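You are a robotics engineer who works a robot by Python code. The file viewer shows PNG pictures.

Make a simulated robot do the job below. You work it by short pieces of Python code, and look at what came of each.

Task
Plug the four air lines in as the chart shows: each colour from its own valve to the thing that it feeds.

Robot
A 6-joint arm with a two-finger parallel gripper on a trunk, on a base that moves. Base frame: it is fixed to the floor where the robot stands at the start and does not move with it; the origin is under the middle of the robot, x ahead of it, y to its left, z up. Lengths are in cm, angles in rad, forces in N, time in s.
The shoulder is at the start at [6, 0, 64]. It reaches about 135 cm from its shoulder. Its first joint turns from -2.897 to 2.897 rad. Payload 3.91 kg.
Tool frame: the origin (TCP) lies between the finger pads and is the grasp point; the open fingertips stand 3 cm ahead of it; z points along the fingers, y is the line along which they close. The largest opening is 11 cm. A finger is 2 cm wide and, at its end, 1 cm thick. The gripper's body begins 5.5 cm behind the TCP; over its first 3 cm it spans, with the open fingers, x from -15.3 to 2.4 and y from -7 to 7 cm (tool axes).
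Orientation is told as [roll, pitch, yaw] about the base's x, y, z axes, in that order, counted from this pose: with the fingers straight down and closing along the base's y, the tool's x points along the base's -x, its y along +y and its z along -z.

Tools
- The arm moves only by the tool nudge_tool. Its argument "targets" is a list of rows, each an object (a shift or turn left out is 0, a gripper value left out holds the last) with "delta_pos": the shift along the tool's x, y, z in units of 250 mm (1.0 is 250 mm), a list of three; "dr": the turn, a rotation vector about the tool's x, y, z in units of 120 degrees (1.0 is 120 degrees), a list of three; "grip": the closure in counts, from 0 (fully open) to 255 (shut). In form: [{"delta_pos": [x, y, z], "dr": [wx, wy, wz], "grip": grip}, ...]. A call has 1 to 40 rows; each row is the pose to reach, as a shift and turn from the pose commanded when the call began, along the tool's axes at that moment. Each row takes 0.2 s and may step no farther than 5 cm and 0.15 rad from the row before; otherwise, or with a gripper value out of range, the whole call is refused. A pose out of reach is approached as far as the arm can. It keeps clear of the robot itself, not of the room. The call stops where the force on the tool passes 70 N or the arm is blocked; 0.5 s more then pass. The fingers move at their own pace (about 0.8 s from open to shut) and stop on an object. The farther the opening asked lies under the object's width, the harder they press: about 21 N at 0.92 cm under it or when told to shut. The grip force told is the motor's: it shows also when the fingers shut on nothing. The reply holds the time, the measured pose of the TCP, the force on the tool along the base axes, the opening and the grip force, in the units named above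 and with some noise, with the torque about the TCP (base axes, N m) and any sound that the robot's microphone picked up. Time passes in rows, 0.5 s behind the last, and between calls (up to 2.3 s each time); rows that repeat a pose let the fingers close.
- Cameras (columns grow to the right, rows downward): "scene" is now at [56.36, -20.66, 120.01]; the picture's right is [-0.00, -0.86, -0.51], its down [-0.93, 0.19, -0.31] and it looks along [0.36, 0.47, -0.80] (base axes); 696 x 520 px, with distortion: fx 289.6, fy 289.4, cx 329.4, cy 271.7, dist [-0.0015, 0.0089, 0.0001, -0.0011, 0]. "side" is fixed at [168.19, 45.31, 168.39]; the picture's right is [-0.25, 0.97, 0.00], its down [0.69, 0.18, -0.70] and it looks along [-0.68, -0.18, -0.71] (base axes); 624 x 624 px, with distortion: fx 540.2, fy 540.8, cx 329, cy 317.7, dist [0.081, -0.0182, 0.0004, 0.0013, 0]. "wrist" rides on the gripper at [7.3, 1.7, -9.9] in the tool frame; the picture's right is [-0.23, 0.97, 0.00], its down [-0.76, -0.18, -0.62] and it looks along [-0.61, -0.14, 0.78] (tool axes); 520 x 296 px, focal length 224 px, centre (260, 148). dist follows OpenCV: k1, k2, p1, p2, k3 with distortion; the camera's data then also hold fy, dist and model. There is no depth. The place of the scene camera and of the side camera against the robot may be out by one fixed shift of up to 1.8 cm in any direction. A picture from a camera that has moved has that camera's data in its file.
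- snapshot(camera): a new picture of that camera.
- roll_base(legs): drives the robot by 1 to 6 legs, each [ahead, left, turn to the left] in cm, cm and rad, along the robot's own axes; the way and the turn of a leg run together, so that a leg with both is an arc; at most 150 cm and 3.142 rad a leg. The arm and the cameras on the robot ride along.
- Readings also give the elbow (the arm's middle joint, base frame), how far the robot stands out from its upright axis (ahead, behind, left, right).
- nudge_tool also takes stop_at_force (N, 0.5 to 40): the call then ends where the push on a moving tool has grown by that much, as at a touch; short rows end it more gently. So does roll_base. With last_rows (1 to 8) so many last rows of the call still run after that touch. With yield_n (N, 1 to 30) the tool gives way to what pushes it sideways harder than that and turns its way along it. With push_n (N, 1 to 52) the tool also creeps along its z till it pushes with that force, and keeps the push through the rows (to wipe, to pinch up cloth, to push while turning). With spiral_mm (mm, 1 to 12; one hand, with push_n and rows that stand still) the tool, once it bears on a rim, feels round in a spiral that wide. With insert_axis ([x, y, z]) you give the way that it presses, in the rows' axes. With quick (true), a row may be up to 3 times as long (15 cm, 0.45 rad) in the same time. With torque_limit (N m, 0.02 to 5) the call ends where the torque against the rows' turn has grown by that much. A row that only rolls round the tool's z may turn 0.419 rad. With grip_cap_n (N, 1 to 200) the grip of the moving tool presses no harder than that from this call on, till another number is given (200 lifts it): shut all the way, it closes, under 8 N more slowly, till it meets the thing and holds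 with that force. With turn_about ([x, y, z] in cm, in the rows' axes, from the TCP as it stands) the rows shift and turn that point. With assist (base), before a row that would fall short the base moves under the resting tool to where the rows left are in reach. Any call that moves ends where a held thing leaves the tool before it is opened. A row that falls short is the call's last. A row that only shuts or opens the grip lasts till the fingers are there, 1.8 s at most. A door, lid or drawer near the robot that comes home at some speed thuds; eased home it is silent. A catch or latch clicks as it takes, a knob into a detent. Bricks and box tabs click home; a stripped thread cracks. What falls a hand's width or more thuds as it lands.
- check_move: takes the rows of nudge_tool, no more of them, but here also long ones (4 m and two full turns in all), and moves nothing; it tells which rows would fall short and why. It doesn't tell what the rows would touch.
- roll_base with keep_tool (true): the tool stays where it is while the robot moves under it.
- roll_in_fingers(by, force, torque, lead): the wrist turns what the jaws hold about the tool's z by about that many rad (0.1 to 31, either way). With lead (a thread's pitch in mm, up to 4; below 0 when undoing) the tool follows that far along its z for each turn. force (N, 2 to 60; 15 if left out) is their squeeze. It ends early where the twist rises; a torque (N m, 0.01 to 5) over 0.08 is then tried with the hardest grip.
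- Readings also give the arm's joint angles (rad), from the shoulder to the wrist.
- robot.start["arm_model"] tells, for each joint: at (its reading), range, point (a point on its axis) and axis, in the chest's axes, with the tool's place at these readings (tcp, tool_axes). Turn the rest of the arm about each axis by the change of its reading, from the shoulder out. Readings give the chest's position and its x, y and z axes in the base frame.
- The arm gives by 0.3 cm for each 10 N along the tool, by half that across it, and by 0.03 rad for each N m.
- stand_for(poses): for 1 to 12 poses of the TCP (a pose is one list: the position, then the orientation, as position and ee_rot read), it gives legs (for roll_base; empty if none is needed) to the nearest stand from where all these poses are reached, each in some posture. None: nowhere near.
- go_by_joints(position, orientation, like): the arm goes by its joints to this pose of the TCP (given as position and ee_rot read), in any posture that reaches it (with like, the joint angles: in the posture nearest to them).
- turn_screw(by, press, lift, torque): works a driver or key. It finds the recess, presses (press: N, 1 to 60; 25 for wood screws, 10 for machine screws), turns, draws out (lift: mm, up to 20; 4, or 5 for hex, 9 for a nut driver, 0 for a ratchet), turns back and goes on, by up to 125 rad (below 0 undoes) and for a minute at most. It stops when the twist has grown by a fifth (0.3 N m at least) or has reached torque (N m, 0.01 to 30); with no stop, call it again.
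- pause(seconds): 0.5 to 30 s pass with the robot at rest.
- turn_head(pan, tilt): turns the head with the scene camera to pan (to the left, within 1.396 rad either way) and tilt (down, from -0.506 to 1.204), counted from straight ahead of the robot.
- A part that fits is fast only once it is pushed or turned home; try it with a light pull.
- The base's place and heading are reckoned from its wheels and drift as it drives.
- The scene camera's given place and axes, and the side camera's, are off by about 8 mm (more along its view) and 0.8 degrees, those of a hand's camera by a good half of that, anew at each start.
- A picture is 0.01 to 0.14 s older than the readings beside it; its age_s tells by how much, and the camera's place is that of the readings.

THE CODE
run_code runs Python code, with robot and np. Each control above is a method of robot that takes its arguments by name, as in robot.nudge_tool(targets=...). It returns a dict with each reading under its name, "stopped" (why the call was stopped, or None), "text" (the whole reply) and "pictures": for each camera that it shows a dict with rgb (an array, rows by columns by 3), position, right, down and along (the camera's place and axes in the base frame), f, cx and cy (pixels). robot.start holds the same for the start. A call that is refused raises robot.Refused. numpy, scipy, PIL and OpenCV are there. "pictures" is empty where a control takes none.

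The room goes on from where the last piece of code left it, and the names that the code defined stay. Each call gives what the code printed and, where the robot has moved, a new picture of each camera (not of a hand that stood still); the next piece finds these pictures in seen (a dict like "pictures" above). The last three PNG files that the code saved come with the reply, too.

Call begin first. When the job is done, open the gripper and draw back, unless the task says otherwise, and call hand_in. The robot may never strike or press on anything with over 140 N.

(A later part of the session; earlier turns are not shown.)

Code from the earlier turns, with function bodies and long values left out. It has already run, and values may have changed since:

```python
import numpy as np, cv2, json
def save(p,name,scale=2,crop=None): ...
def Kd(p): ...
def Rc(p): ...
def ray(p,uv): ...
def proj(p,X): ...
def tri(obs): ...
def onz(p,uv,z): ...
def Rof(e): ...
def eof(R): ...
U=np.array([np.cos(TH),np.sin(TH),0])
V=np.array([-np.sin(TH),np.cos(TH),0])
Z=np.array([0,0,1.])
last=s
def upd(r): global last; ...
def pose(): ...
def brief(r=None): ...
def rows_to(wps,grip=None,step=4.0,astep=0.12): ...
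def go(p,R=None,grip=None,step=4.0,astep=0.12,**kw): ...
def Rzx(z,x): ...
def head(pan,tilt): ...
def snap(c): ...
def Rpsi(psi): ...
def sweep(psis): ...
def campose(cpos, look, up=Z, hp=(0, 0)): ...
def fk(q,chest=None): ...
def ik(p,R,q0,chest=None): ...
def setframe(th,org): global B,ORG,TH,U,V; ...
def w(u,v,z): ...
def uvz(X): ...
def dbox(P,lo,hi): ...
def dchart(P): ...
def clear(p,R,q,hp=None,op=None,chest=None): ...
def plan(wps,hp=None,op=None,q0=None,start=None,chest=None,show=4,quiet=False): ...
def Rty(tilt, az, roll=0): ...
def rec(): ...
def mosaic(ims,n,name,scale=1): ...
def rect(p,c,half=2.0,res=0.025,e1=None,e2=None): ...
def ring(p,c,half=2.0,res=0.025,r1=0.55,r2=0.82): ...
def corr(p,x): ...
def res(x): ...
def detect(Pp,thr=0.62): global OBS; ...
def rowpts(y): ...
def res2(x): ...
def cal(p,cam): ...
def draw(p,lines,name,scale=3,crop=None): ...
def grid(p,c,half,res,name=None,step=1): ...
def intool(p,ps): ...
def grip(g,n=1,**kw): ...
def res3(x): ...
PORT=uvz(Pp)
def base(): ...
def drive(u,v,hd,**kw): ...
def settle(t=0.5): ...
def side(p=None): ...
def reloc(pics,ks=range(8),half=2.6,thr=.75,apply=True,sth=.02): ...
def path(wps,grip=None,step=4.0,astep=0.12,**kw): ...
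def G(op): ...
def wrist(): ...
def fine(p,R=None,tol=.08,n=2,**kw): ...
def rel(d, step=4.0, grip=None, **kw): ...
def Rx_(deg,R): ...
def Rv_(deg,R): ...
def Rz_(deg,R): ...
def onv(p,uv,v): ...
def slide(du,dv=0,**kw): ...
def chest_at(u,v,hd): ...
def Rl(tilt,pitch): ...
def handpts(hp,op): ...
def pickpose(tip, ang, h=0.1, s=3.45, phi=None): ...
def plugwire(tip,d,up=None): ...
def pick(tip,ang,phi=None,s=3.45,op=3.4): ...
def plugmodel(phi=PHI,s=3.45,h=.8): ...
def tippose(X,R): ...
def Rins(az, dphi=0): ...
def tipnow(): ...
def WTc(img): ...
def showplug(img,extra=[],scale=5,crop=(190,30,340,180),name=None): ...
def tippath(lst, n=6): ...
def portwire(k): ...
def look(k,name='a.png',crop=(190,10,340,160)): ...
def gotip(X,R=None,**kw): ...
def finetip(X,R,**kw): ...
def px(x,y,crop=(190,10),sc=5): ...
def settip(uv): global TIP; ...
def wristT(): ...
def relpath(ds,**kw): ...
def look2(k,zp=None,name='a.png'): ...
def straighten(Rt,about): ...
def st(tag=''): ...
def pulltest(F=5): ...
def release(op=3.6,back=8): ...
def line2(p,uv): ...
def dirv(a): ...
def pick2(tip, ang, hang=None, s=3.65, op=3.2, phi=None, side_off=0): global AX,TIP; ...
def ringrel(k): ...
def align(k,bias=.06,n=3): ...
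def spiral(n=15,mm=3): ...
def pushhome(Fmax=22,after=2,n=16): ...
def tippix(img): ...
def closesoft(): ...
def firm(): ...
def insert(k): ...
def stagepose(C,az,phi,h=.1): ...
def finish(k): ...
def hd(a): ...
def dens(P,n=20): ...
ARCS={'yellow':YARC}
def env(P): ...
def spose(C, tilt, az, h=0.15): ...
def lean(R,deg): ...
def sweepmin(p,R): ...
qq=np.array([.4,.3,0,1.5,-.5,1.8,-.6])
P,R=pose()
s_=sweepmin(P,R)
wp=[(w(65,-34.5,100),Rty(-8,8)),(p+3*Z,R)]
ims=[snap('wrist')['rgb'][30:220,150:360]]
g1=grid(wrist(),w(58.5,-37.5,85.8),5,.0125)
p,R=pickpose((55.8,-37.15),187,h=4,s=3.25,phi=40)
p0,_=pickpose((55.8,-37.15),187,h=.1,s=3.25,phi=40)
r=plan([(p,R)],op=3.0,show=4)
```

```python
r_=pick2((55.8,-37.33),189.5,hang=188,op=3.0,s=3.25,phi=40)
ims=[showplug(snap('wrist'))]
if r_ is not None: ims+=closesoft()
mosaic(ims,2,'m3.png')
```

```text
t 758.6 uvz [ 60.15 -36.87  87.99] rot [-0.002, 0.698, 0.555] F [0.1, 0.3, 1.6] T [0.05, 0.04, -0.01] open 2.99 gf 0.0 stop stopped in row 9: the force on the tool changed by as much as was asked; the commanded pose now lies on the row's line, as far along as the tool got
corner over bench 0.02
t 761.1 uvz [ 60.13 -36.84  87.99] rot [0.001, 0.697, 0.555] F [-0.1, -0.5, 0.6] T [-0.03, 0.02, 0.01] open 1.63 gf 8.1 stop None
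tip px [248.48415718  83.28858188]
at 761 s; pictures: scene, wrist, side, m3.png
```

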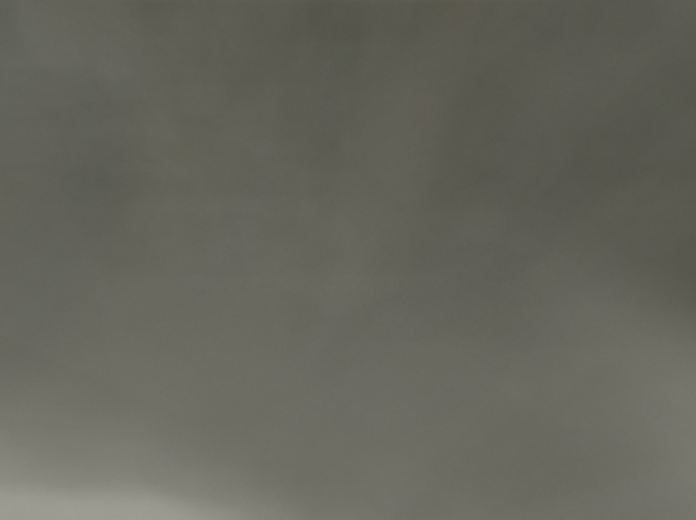

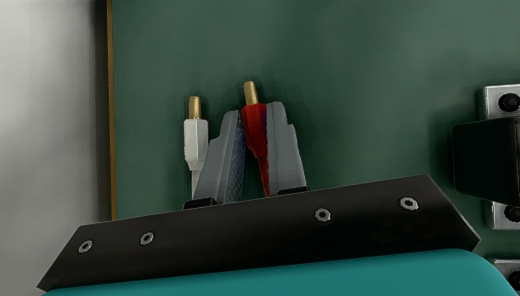

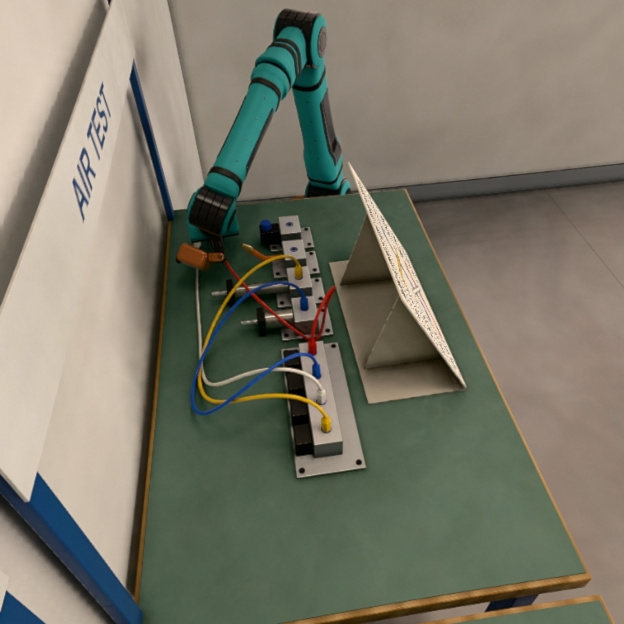

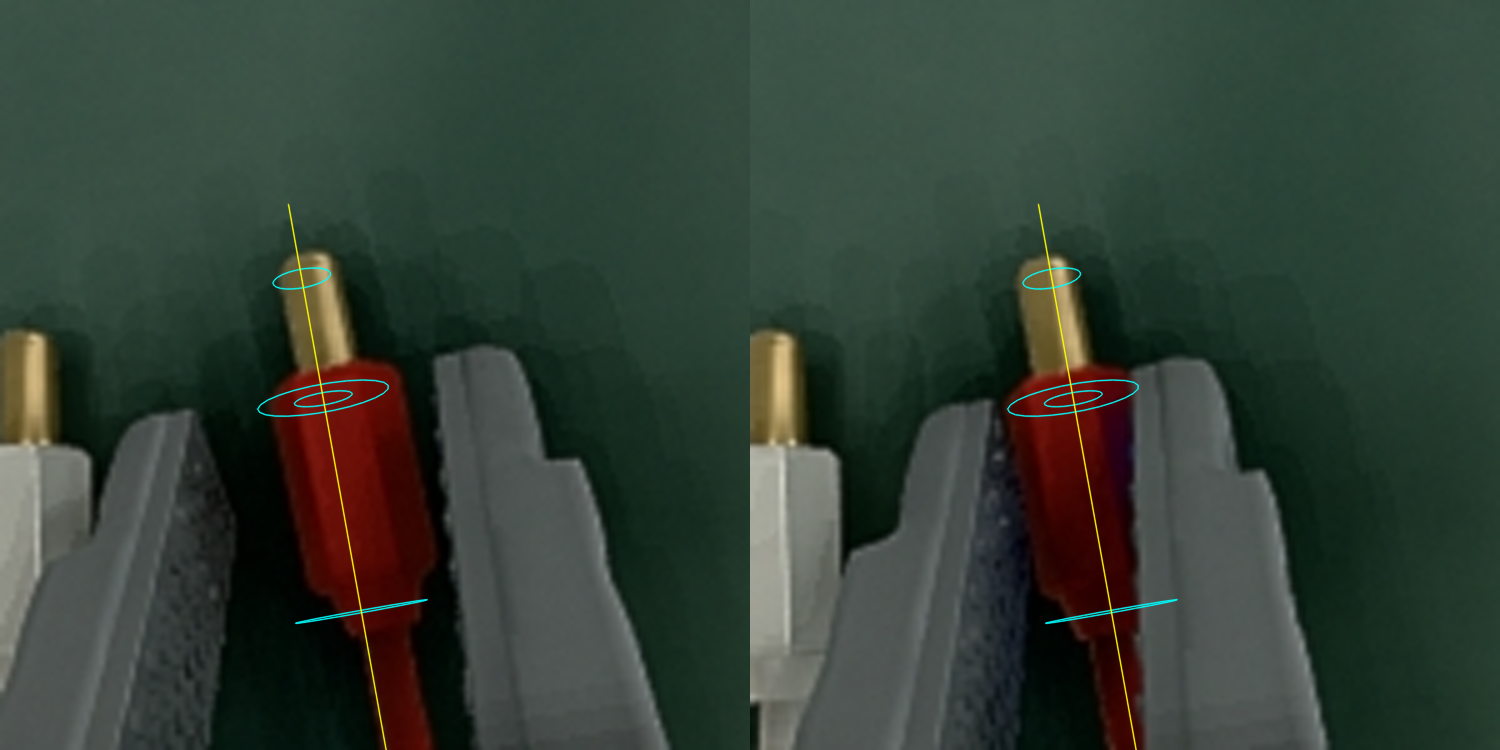

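```python
ims=firm();mosaic(ims,2,'m3.png')
a=snap('wrist');settip(tippix(a))
L=[(w(56.5,-37.3,91),Rty(-38,8)),(w(60,-35.5,97),Rty(-20,8)),(w(64,-32.5,101),Rty(5,3)),(w(67.5,-28,103),Rty(30,-5)),(w(70,-22,101),Rins(-8))]
for i in range(1,len(L)+1):
    r=plan(tippath(L[:i]))
q0=r['q']
for az in (-25,-18,-12,-6,0,6):
    R_=Rins(az);print(az,end='')
    plan([tippose(w(*PORT[1])-1.6*Z,R_)],start=tippose(w(*PORT[1])+3*Z,R_),q0=q0,show=7)
```

```text
t 762.3 uvz [ 60.06 -36.75  88.79] rot [0.0, 0.697, 0.558] F [0.5, 0.8, 0.0] T [0.0, 0.02, -0.03] open 1.64 gf 7.3 stop None
t 764.5 uvz [ 60.05 -36.73  88.77] rot [0.002, 0.697, 0.558] F [-0.1, -0.3, -0.1] T [-0.01, 0.02, 0.03] open 1.59 gf 21.1 stop None
tip px [248.70466617  83.23083784]
tip shift [ 0.14 -0.05] [ 1.93 -0.    4.41]
 plan: lim 0.19 err 0.00 jump 0.03 [('fing-table', 3.2), ('head-nozzle', 3.2), ('mount-nozzle', 3.2), ('head-wall', 4.2)] q [ 0.32  0.23  0.    1.63 -0.39  1.82 -0.63]
 plan: lim 0.19 err 0.00 jump 0.05 [('fing-table', 3.2), ('head-nozzle', 3.2), ('mount-nozzle', 3.2), ('head-wall', 4.2)] q [ 0.33  0.15  0.    1.54 -0.21  1.73 -0.65]
 plan: lim 0.19 err 0.00 jump 0.05 [('fing-table', 3.2), ('head-nozzle', 3.2), ('mount-nozzle', 3.2), ('head-sign', 3.5)] q [ 0.36  0.04  0.    1.55  0.05  1.47 -0.6 ]
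 plan: lim 0.19 err 0.00 jump 0.07 [('fing-table', 3.2), ('head-nozzle', 3.2), ('mount-nozzle', 3.2), ('head-sign', 3.5)] q [ 0.34 -0.1   0.    1.72  0.24  1.05 -0.5 ]
 plan: lim 0.19 err 0.00 jump 0.12 [('fing-table', 3.2), ('head-nozzle', 3.2), ('mount-nozzle', 3.2), ('head-sign', 3.5)] q [ 0.24 -0.23  0.    1.96  0.4   0.59 -0.52]
-25 plan: lim 0.41 err 0.00 jump 1.08 [('fing-nozzle', -0.1), ('fing-cons', 0.1), ('body-knob', 4.3), ('body-cons', 5.0), ('wcam-cons', 5.1), ('fing-table', 5.2), ('fing-knob', 5.5)] q [ 0.04 -0.18  0.    2.15 -0.5   0.35  0.61]
-18 plan: lim 0.41 err 0.00 jump 0.65 [('fing-nozzle', -0.1), ('fing-cons', 0.1), ('wcam-cons', 3.8), ('body-knob', 3.9), ('body-cons', 5.0), ('fing-knob', 5.2), ('fing-table', 5.2)] q [ 0.09 -0.19  0.    2.16 -0.12  0.3   0.14]
-12 plan: lim 0.41 err 0.00 jump 0.24 [('fing-nozzle', -0.1), ('fing-cons', 0.1), ('wcam-cons', 2.9), ('body-knob', 3.8), ('fing-knob', 4.8), ('body-cons', 5.0), ('fing-table', 5.2)] q [ 0.13 -0.19  0.    2.16  0.26  0.31 -0.31]
-6 plan: lim 0.41 err 0.02 jump 0.19 [('fing-nozzle', -0.1), ('fing-cons', 0.1), ('wcam-cons', 2.4), ('body-knob', 3.8), ('fing-knob', 4.5), ('body-cons', 5.0), ('fing-table', 5.2)] q [ 0.17 -0.18  0.    2.15  0.56  0.36 -0.69]
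0 plan: lim 0.42 err 0.00 jump 0.37 [('fing-nozzle', -0.1), ('fing-cons', 0.1), ('wcam-cons', 2.4), ('body-knob', 3.8), ('fing-knob', 4.3), ('body-cons', 5.0), ('fing-table', 5.2)] q [ 0.21 -0.17  0.    2.14  0.75  0.44 -0.96]
6 plan: lim 0.44 err 0.00 jump 0.57 [('fing-nozzle', -0.2), ('fing-cons', 0.1), ('wcam-cons', 2.4), ('body-knob', 3.8), ('wcam-knob', 4.0), ('fing-knob', 4.2), ('body-cons', 5.0)] q [ 0.24 -0.16  0.    2.13  0.87  0.53 -1.15]
at 765 s; pictures: scene, wrist, side, m3.png
```

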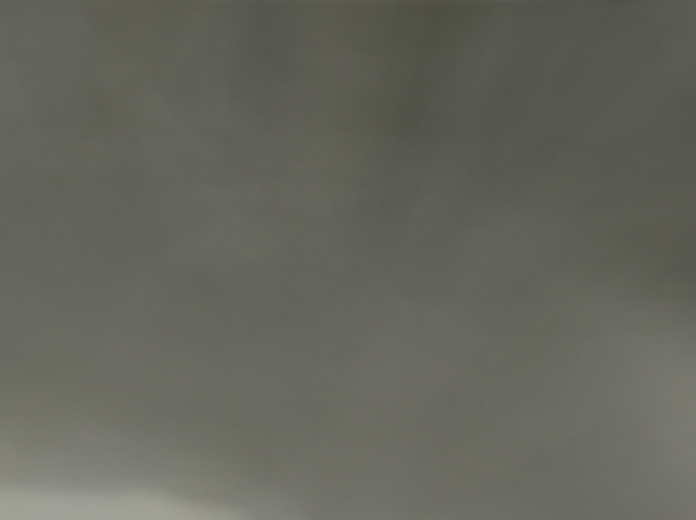

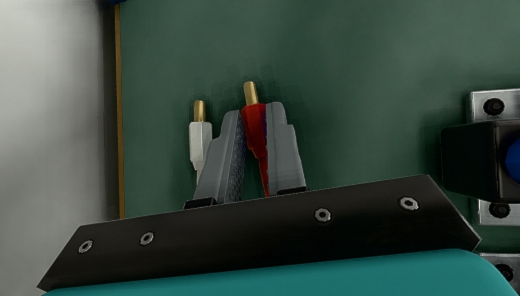

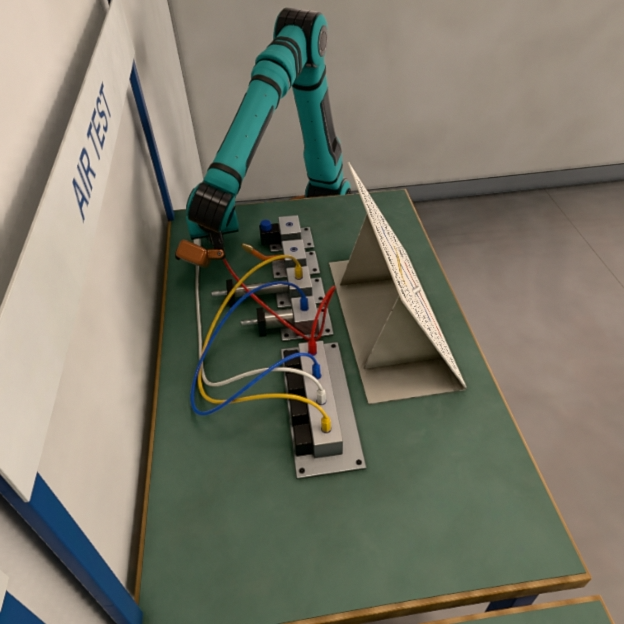

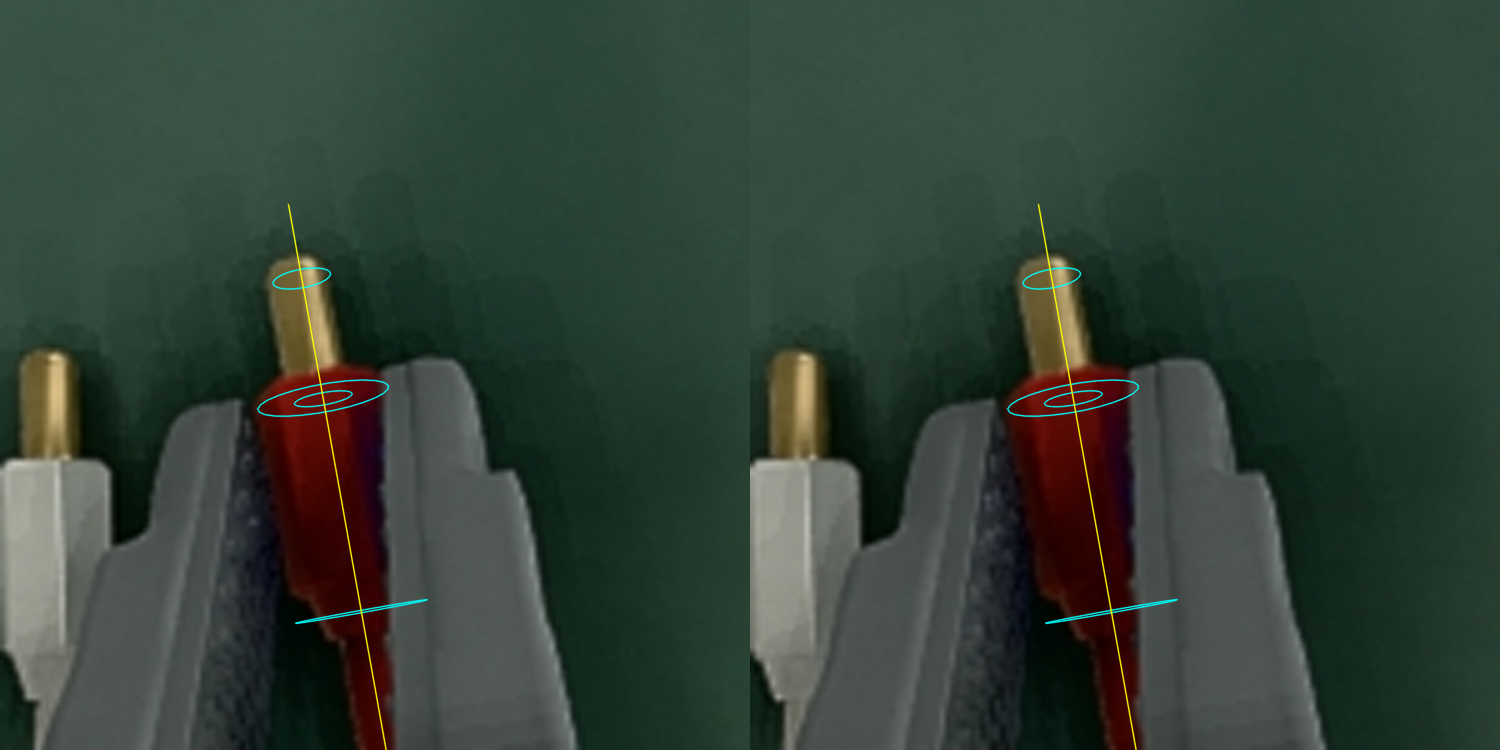

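```python
ims=[]
path(tippath(L[:1]),step=.8,astep=.05);brief()
for seg in (L[1:3],L[3:5]):
    if not last['stopped'] and last['opening']>1.3:
        path(tippath(seg),step=1.2,astep=.06);brief();ims.append(snap('side')['rgb'][160:440,150:380]);print(tippix(snap('wrist')))
mosaic(ims,2,'m3.png',4)
```

```text
t 766.2 uvz [ 60.85 -36.72  93.55] rot [-0.002, 0.663, 0.556] F [-0.1, 0.0, -0.7] T [-0.02, -0.04, -0.04] open 1.59 gf 21.6 stop None
t 770.1 uvz [ 65.6  -32.34 105.53] rot [0.0, -0.082, 0.47] F [-0.7, -0.1, -0.2] T [0.01, 0.02, -0.03] open 1.59 gf 20.8 stop None
[248.56783374  83.16987368]
t 774.1 uvz [ 67.48 -21.55 105.2 ] rot [0.002, -0.874, 0.278] F [0.0, -0.2, -0.5] T [0.0, 0.07, 0.0] open 1.59 gf 21.2 stop None
[267.11255568  68.83981568]
at 774 s; pictures: scene, wrist, side, m3.png
```

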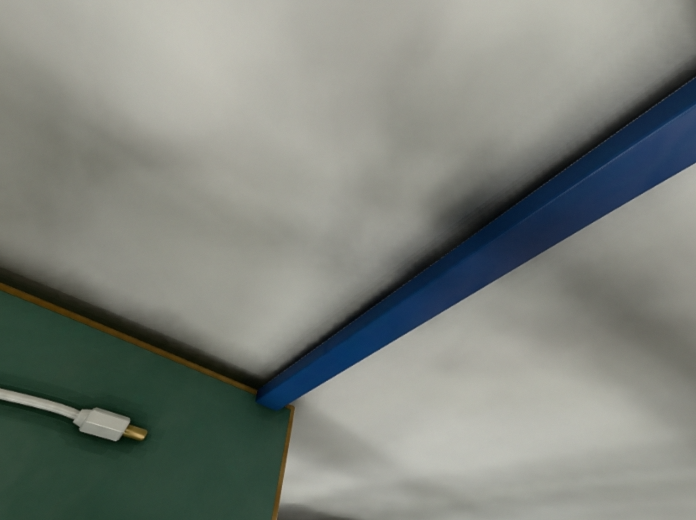

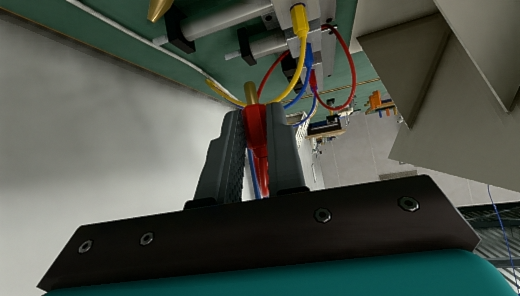

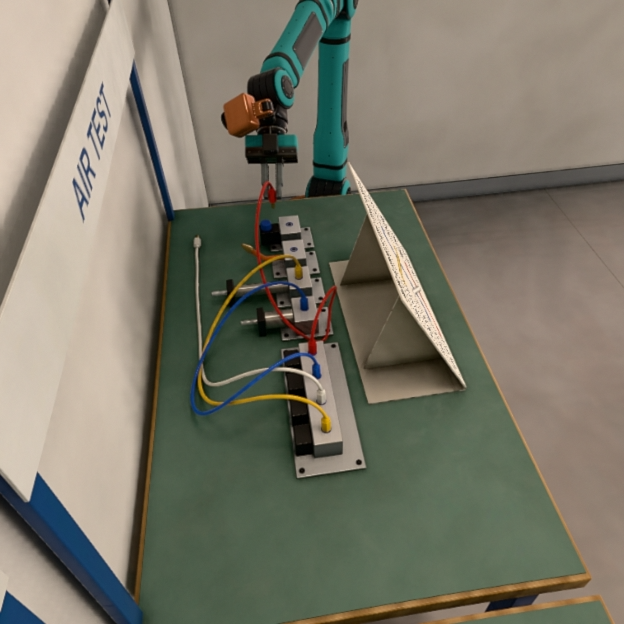

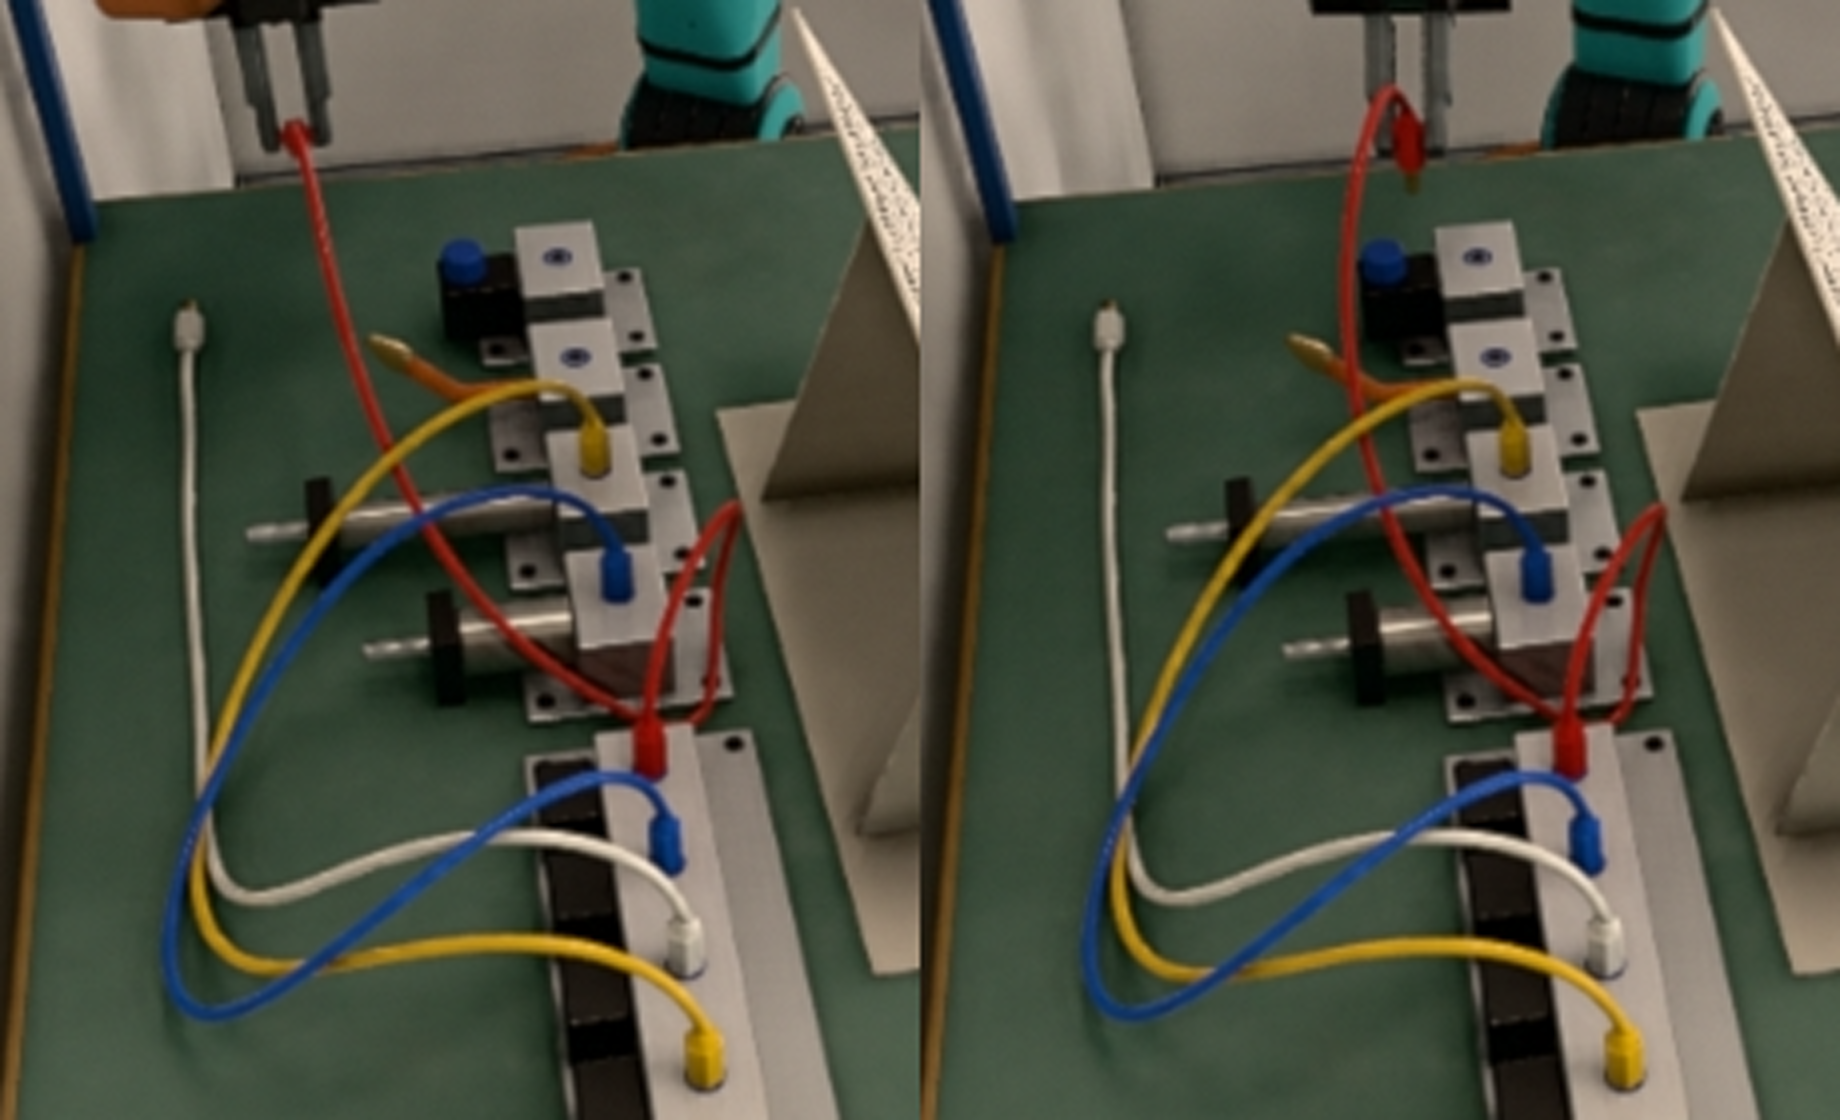

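```python
RI=Rins(-6)
wp=tippath([(w(71,-19,96),Rins(-7)),(w(*PORT[1])+3*Z,RI)]);r=plan(wp)
if r['min']>1.0:
    path(wp,step=1.5,astep=.07);settle();brief()
    finetip(w(*PORT[1])+1.0*Z-.25*U+.15*V,RI,n=1);brief()
    a=snap('wrist');print(tippix(a));save(showplug(a),'m3.png',1)
    print(ringrel(1));look2(1,name='m4.png')
```

```text
plan: lim 0.48 err 0.00 jump 0.05 [('fing-nozzle', 2.0), ('fing-cons', 4.7), ('wcam-cons', 6.5), ('fing-knob', 7.7)] q [ 0.17 -0.2   0.    2.08  0.46  0.44 -0.58]
t 776.4 uvz [ 69.6  -18.47  97.5 ] rot [0.003, -0.874, 0.311] F [0.7, 0.2, -0.7] T [0.0, 0.02, 0.04] open 1.61 gf 21.0 stop None
t 778.6 uvz [ 69.05 -17.83  95.3 ] rot [-0.009, -0.875, 0.318] F [-0.7, 1.2, 0.4] T [0.03, 0.05, 0.0] open 1.61 gf 20.9 stop None
[248.82702192  83.35916248]
ring [ 71.18 -18.08  90.05] score 0.84 ring-tip [-0.01  0.01 -0.94]
(array([-0.01713283,  0.00179968, -0.93937097]), 0.8355463743209839)
tip [ 71.19 -18.08  90.99] axis [ 0.002 -0.006 -1.   ]
at 779 s; pictures: scene, wrist, side, m3.png, m4.png
```

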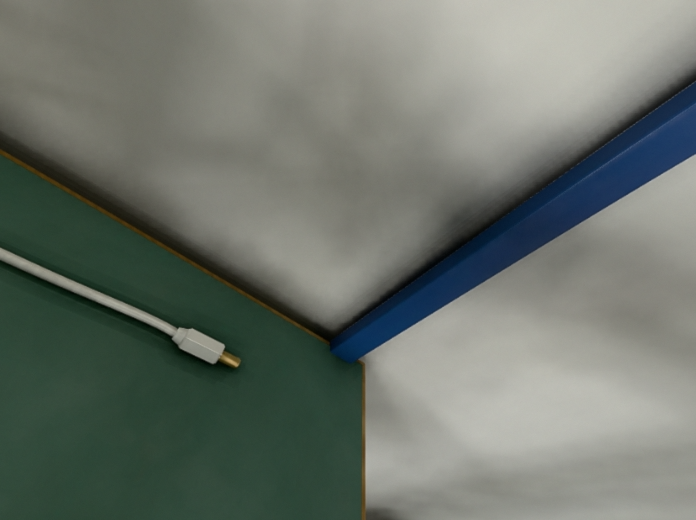

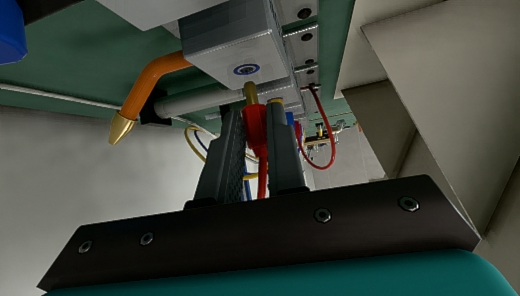

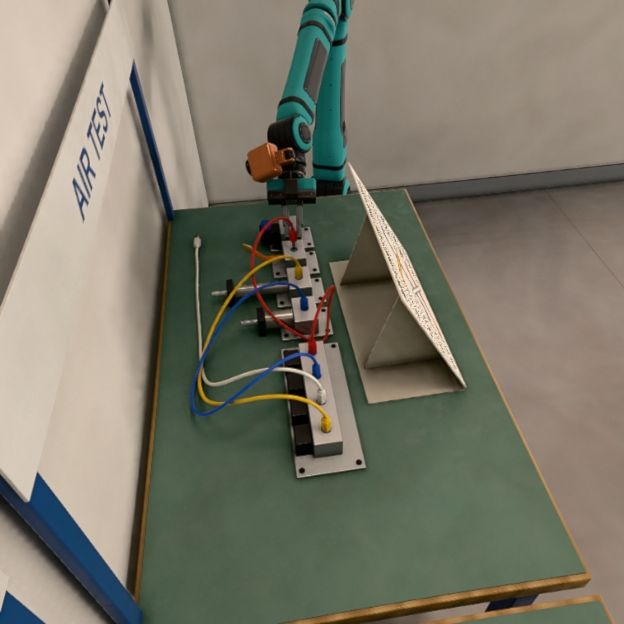

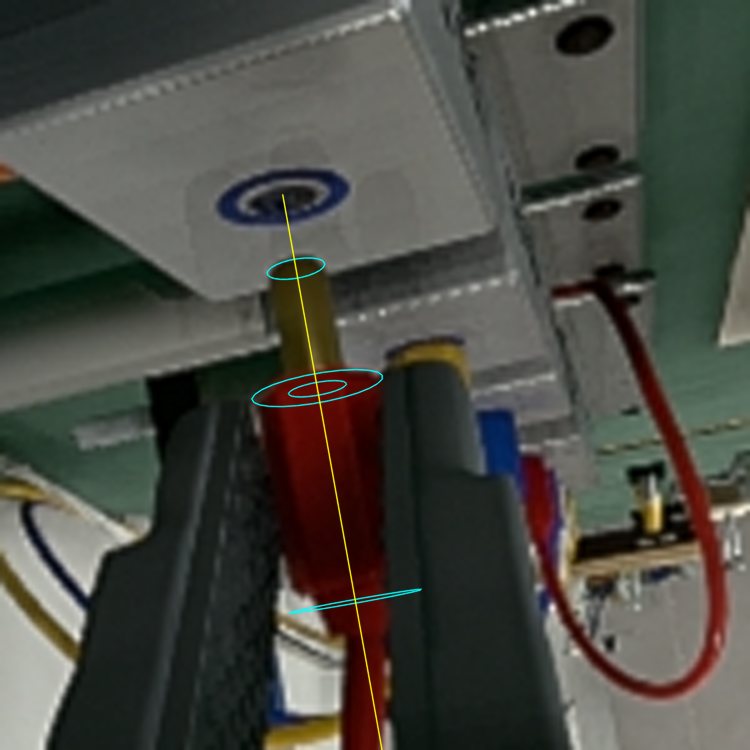

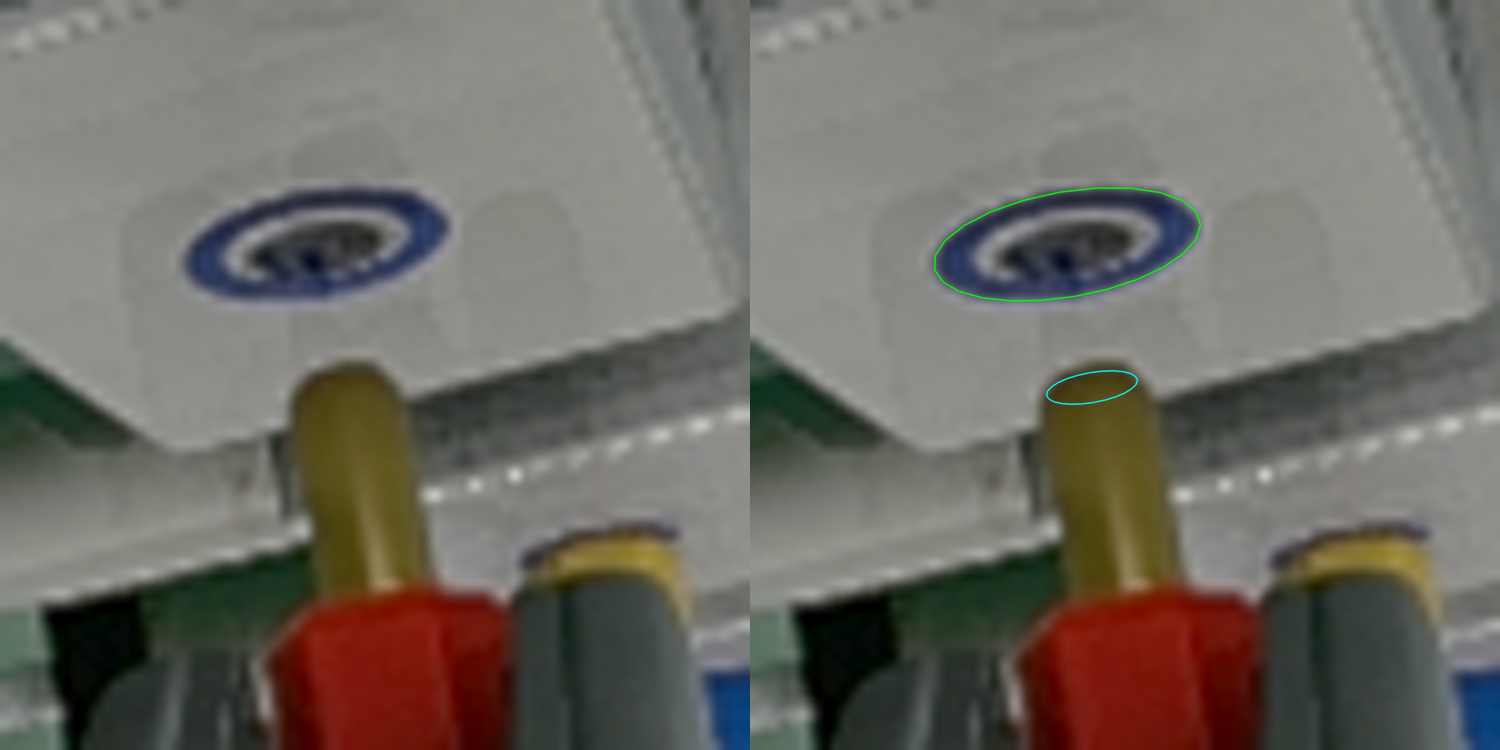

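```python
ok=insert(1);print(ok);brief()
```

```text
ring [ 71.18 -18.08  90.05] score 0.84 ring-tip [-0.01  0.01 -0.94]
down tip [ 71.25 -18.13  89.72] ax [ 0.002 -0.005 -1.   ] F [0.2 1.4 0.2] T [0.11 0.02 0.03] op 1.61 [] stopped in row 15: the force on the tool
tip [ 71.25 -18.13  89.72] axis [ 0.002 -0.005 -1.   ]
spiral tip [ 71.25 -18.09  88.77] ax [ 0.03  -0.022 -0.999] F [-1.3  0.6  5.2] T [ 0.08 -0.04  0.05] op 1.61 [] stopped in row 3: it sank and bears agai
['the tool went since the first touch: [-0.12, 0.03, -0.68]', 'stopped in row 3: it sank and bears again, or is held from two sides; the commanded pose is now the measured one']
straight tip [ 71.28 -18.19  88.84] ax [ 0.    -0.003 -1.   ] F [-2.3  0.9  0.6] T [ 0.04  0.06 -0.01] op 1.61 [] 
push tip [ 71.28 -18.19  88.84] ax [ 0.007 -0.005 -1.   ] F [ 0.7 -1.3  3.5] T [-0.09 -0.12 -0.02] op 1.61 [] 
push tip [ 71.29 -18.19  88.85] ax [ 0.011 -0.006 -1.   ] F [ 1.2 -2.2  6.4] T [-0.09 -0.2  -0.02] op 1.61 [] 
push tip [ 71.28 -18.19  88.83] ax [ 0.012 -0.004 -1.   ] F [ 1.5  0.2 11.4] T [-0.04 -0.26  0.01] op 1.61 [] 
push tip [ 71.21 -18.2   88.64] ax [ 0.01  -0.004 -1.   ] F [1.6 0.7 9.6] T [ 0.01 -0.25  0.01] op 1.61 [] 
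push SNAP tip [ 71.27 -18.09  88.64] ax [ 0.01  -0.003 -1.   ] F [-0.3  0.5  9.4] T [ 0.01 -0.2   0.  ] op 1.61 [] 
push tip [ 71.28 -18.27  88.56] ax [ 0.012 -0.004 -1.   ] F [-1.4  0.7 12.4] T [ 0.02 -0.17  0.  ] op 1.61 [] 
push tip [ 71.29 -18.27  88.56] ax [ 0.016 -0.004 -1.   ] F [ 1.2  0.4 15.3] T [-0.01 -0.31  0.02] op 1.61 [] 
tip [ 71.29 -18.27  88.56] axis [ 0.016 -0.004 -1.   ]
pulled tip [ 71.26 -18.17  88.48] ax [-0.006 -0.002 -1.   ] F [-3.5  1.1 -6.5] T [0.11 0.24 0.02] op 1.61 [] 
eased tip [ 71.27 -18.17  88.48] ax [ 0.006 -0.003 -1.   ] F [-0.3  1.4  2.4] T [ 0.07 -0.04  0.03] op 1.61 [] 
True
t 803.2 uvz [ 69.12 -17.93  92.78] rot [-0.004, -0.879, 0.317] F [-1.0, 1.3, 2.2] T [0.08, -0.01, 0.03] open 1.61 gf 21.1 stop None
at 803 s; pictures: scene, wrist, side, a.png, b.png
```

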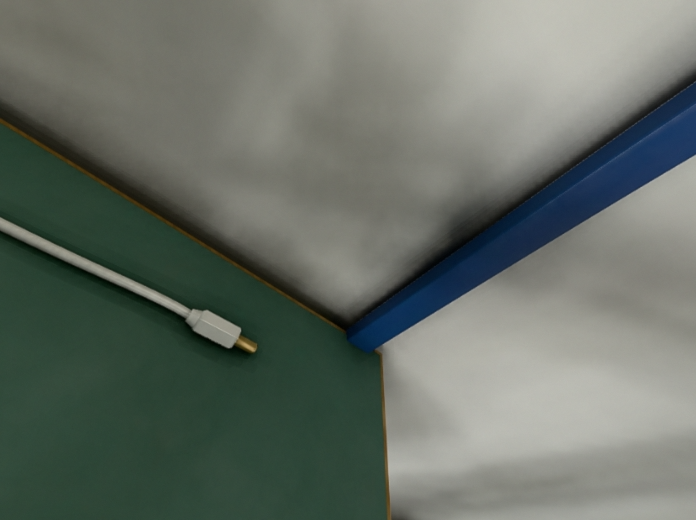

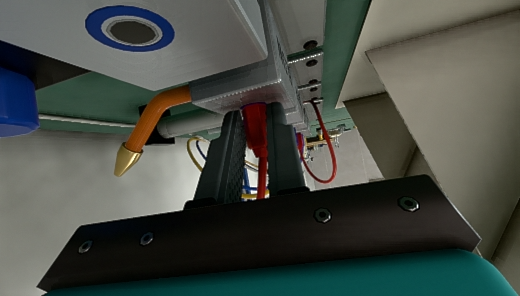

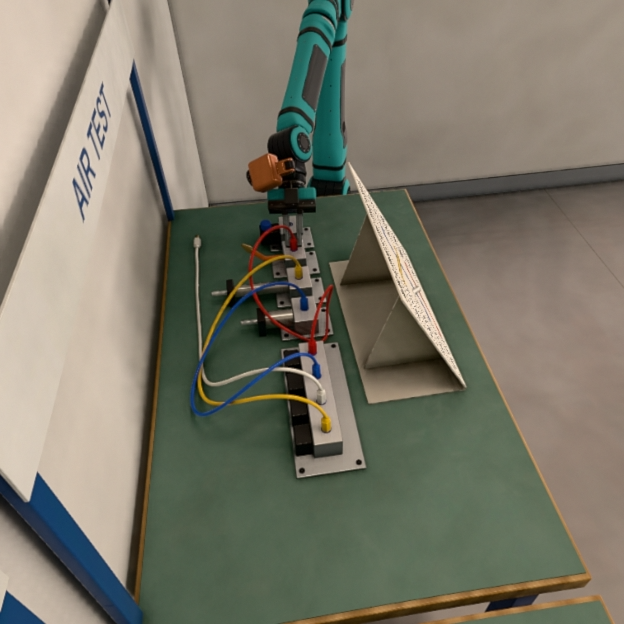

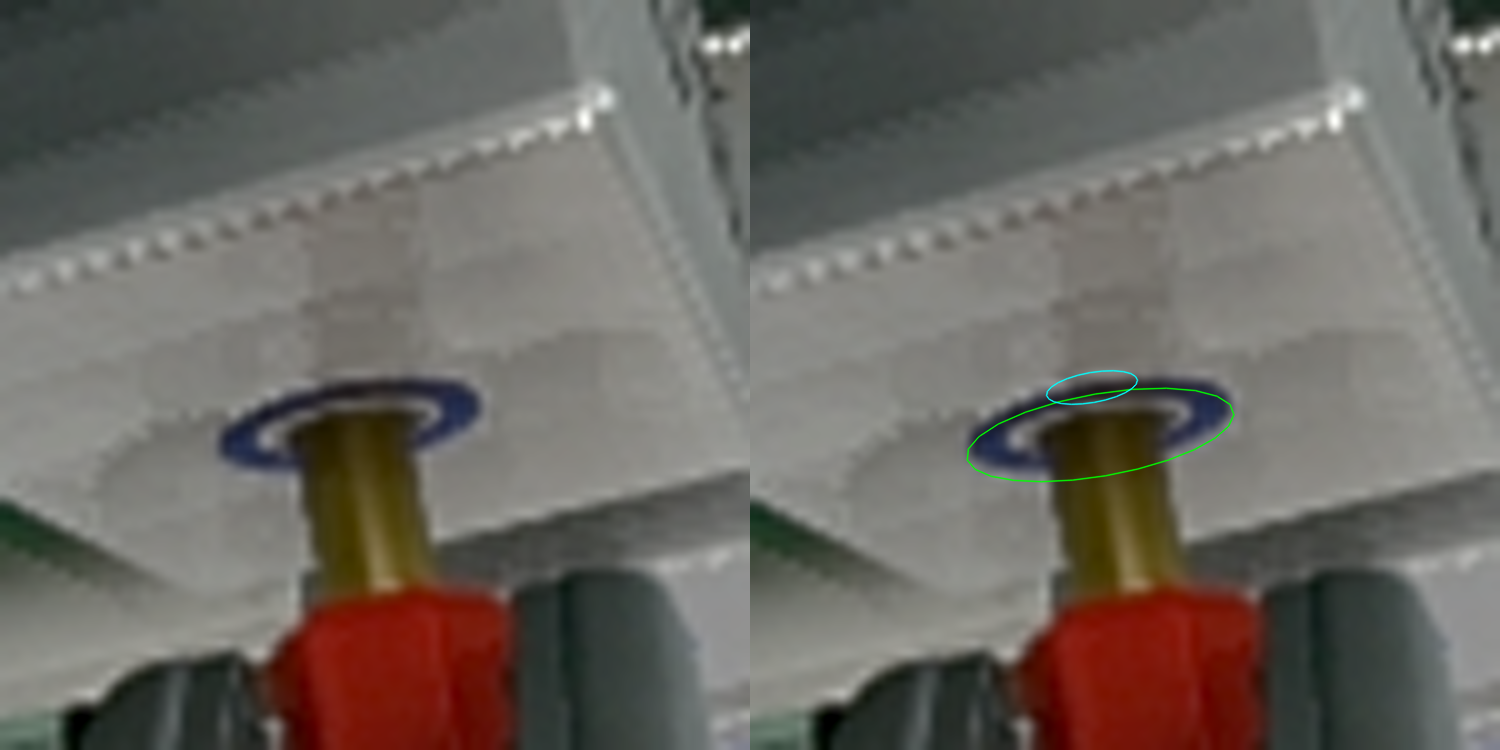

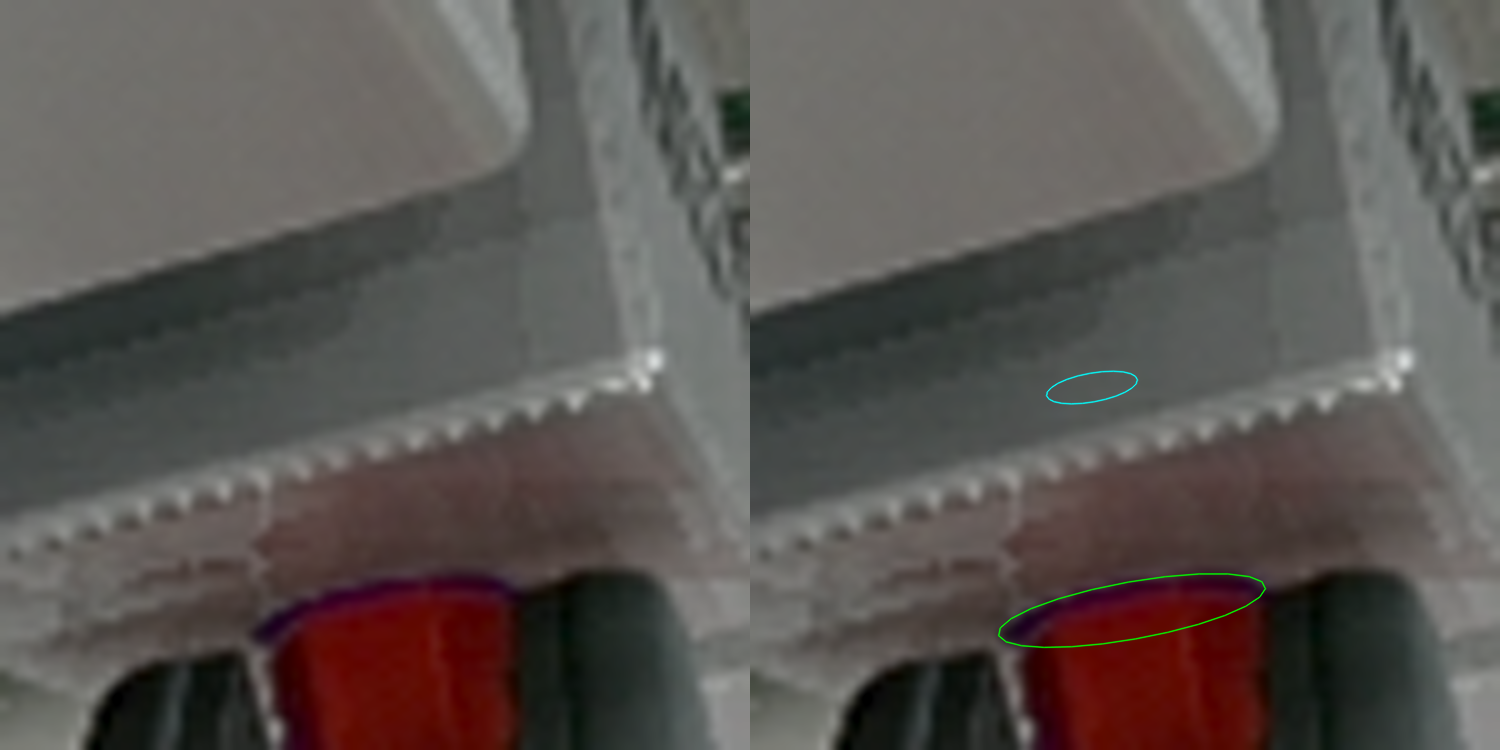

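```python
release()
ARCS['red']=dens([(71.5,-18.3,90),(71.5,-18.5,95),(73,-22,98),(77,-27,97),(83,-29,94),(90,-26,90.5),(96,-20,87)],5)
res_=[]
for phi in(30,35,40):
  for hang in(180,185,190,195,200):
    tipw=np.array([56.5,-41.33]);C=tipw-3.25*dirv(180);p,R=pickpose(C+3.25*dirv(hang),hang,h=.1,s=3.25,phi=phi);q,e=ik(p,R,qq)
    best=None
    for pan in(-1.39,-1.1,-.8,-.5,0,.5,.8,1.1,1.39):
      for tl in(.3,.6,.8,1.0):
        c=clear(p,R,q,hp=(pan,tl),op=3.0);o=sorted([(d,k) for k,d in c.items() if k!=('fing','table')])[:3]
        if best is None or o[0][0]>best[0]: best=(o[0][0],pan,tl,[(a+'-'+b,round(float(d),1)) for d,(a,b) in o])
    c=clear(p,R,q,hp=(-1.39,.6),op=3.0);o=sorted([(d,k) for k,d in c.items() if k!=('fing','table')])[:2]
    print(phi,hang,best[1:],'| now',[(a+'-'+b,round(float(d),1)) for d,(a,b) in o])
```

```text
t 805.7 uvz [ 63.06 -17.14  98.73] rot [-0.002, -0.876, 0.316] F [0.6, 0.3, -0.4] T [0.03, -0.01, -0.02] open 3.62 gf 0.1 stop None
30 180 (0, 0.6, [('body-wall', 1.7), ('head-table', 2.0), ('fore-wall', 3.2)]) | now [('head-wall', -2.4), ('body-wall', 1.7)]
30 185 (0, 0.8, [('body-wall', 2.1), ('head-table', 3.6), ('fore-wall', 4.1)]) | now [('head-wall', -1.3), ('body-wall', 2.1)]
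30 190 (0, 0.8, [('body-wall', 2.5), ('head-table', 3.6), ('head-nozzle', 4.2)]) | now [('head-wall', -0.1), ('body-wall', 2.5)]
30 195 (-0.5, 1.0, [('body-wall', 3.0), ('head-wall', 3.1), ('head-nozzle', 4.9)]) | now [('head-wall', 1.1), ('body-wall', 3.0)]
30 200 (-0.5, 1.0, [('body-wall', 3.5), ('head-nozzle', 3.7), ('head-wall', 3.8)]) | now [('head-wall', 2.3), ('body-wall', 3.5)]
35 180 (0, 0.8, [('body-wall', 1.7), ('head-table', 3.1), ('fore-wall', 3.2)]) | now [('head-wall', -2.4), ('body-wall', 1.7)]
35 185 (0, 0.8, [('body-wall', 2.1), ('head-table', 3.1), ('fore-wall', 4.3)]) | now [('head-wall', -1.2), ('body-wall', 2.1)]
35 190 (0, 0.8, [('body-wall', 2.6), ('head-table', 3.1), ('head-nozzle', 4.1)]) | now [('head-wall', 0.1), ('body-wall', 2.6)]
35 195 (-0.5, 1.0, [('body-wall', 3.2), ('head-wall', 3.3), ('head-table', 4.0)]) | now [('head-wall', 1.4), ('body-wall', 3.2)]
35 200 (-1.39, 1.0, [('head-nozzle', 3.3), ('head-wall', 3.7), ('body-wall', 3.8)]) | now [('head-wall', 2.5), ('head-nozzle', 3.3)]
40 180 (0, 0.8, [('body-wall', 1.7), ('head-table', 2.6), ('fore-wall', 3.2)]) | now [('head-wall', -2.4), ('body-wall', 1.7)]
40 185 (0, 0.8, [('body-wall', 2.2), ('head-table', 2.6), ('mount-table', 4.1)]) | now [('head-wall', -1.1), ('body-wall', 2.2)]
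40 190 (0, 1.0, [('body-wall', 2.8), ('head-table', 3.7), ('head-long', 3.9)]) | now [('head-wall', 0.3), ('body-wall', 2.8)]
40 195 (-1.39, 1.0, [('head-wall', 3.0), ('head-long', 3.3), ('body-wall', 3.4)]) | now [('head-wall', 1.6), ('head-table', 2.9)]
40 200 (-1.39, 1.0, [('head-nozzle', 3.2), ('head-long', 3.2), ('mount-nozzle', 3.7)]) | now [('head-wall', 2.8), ('head-table', 2.9)]
at 806 s; pictures: scene, wrist, side
```

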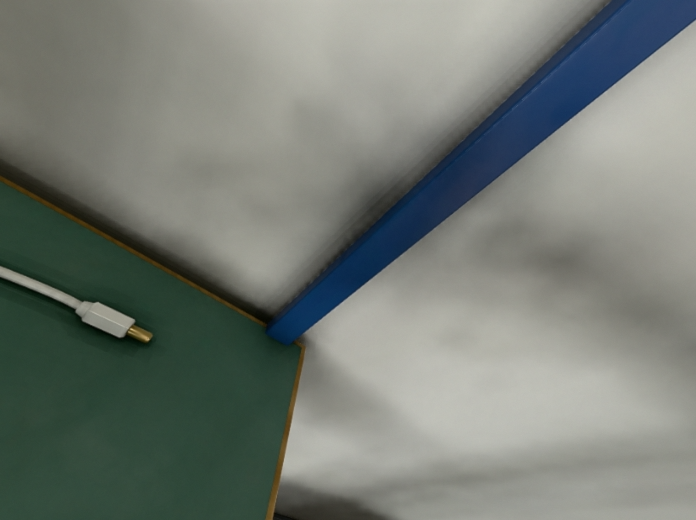

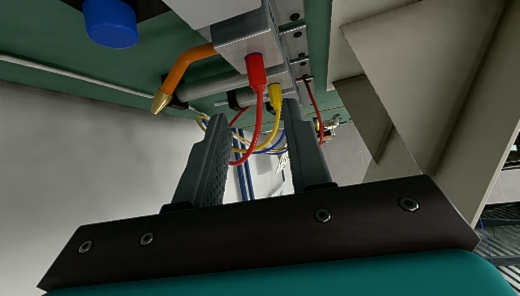

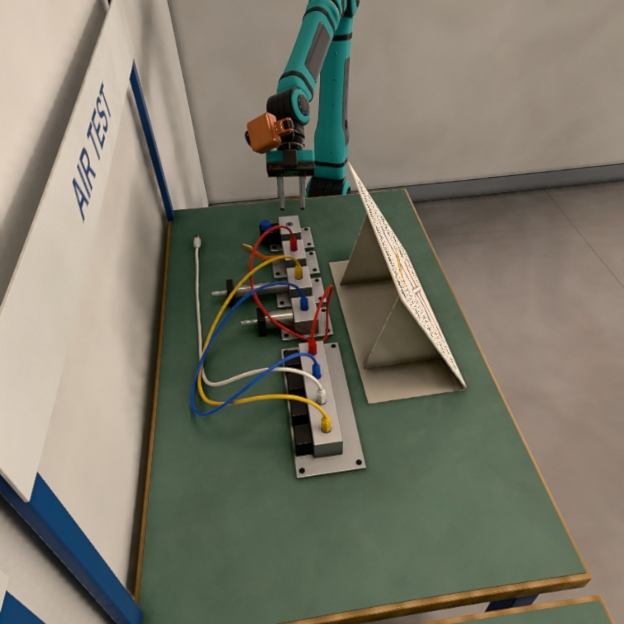

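```python
tipw=np.array([56.5,-41.33]);C=tipw-3.25*dirv(180);HANG=197.5
p,R=pickpose(C+3.25*dirv(HANG),HANG,h=4,s=3.25,phi=40)
wp=[(w(59,-23,103),Rty(32,0)),(w(58,-32,101),Rty(0,12)),(w(59,-38,97),Rty(-28,18)),(p,R)]
r=plan(wp,op=3.2,show=6)
if r['min']>1.8:
    path(wp,step=2.5,astep=.1,grip=G(3.2));settle();fine(p,R,n=1);brief()
    grid(wrist(),w(59,-41.3,85.8),5,.0125,'m3.png')
```

```text
plan: lim 0.26 err 0.00 jump 0.13 [('head-wall', 2.2), ('body-wall', 3.7), ('fing-table', 4.1), ('head-nozzle', 4.9), ('fing-knob', 5.9), ('head-long', 5.9)] q [ 0.35  0.26  0.    1.63 -0.5   1.75 -0.8 ]
t 813.2 uvz [ 60.95 -40.75  92.03] rot [-0.005, 0.695, 0.716] F [-1.1, 0.4, 0.0] T [-0.03, 0.0, -0.01] open 3.18 gf 0.1 stop None
at 813 s; pictures: scene, wrist, side, m3.png
```

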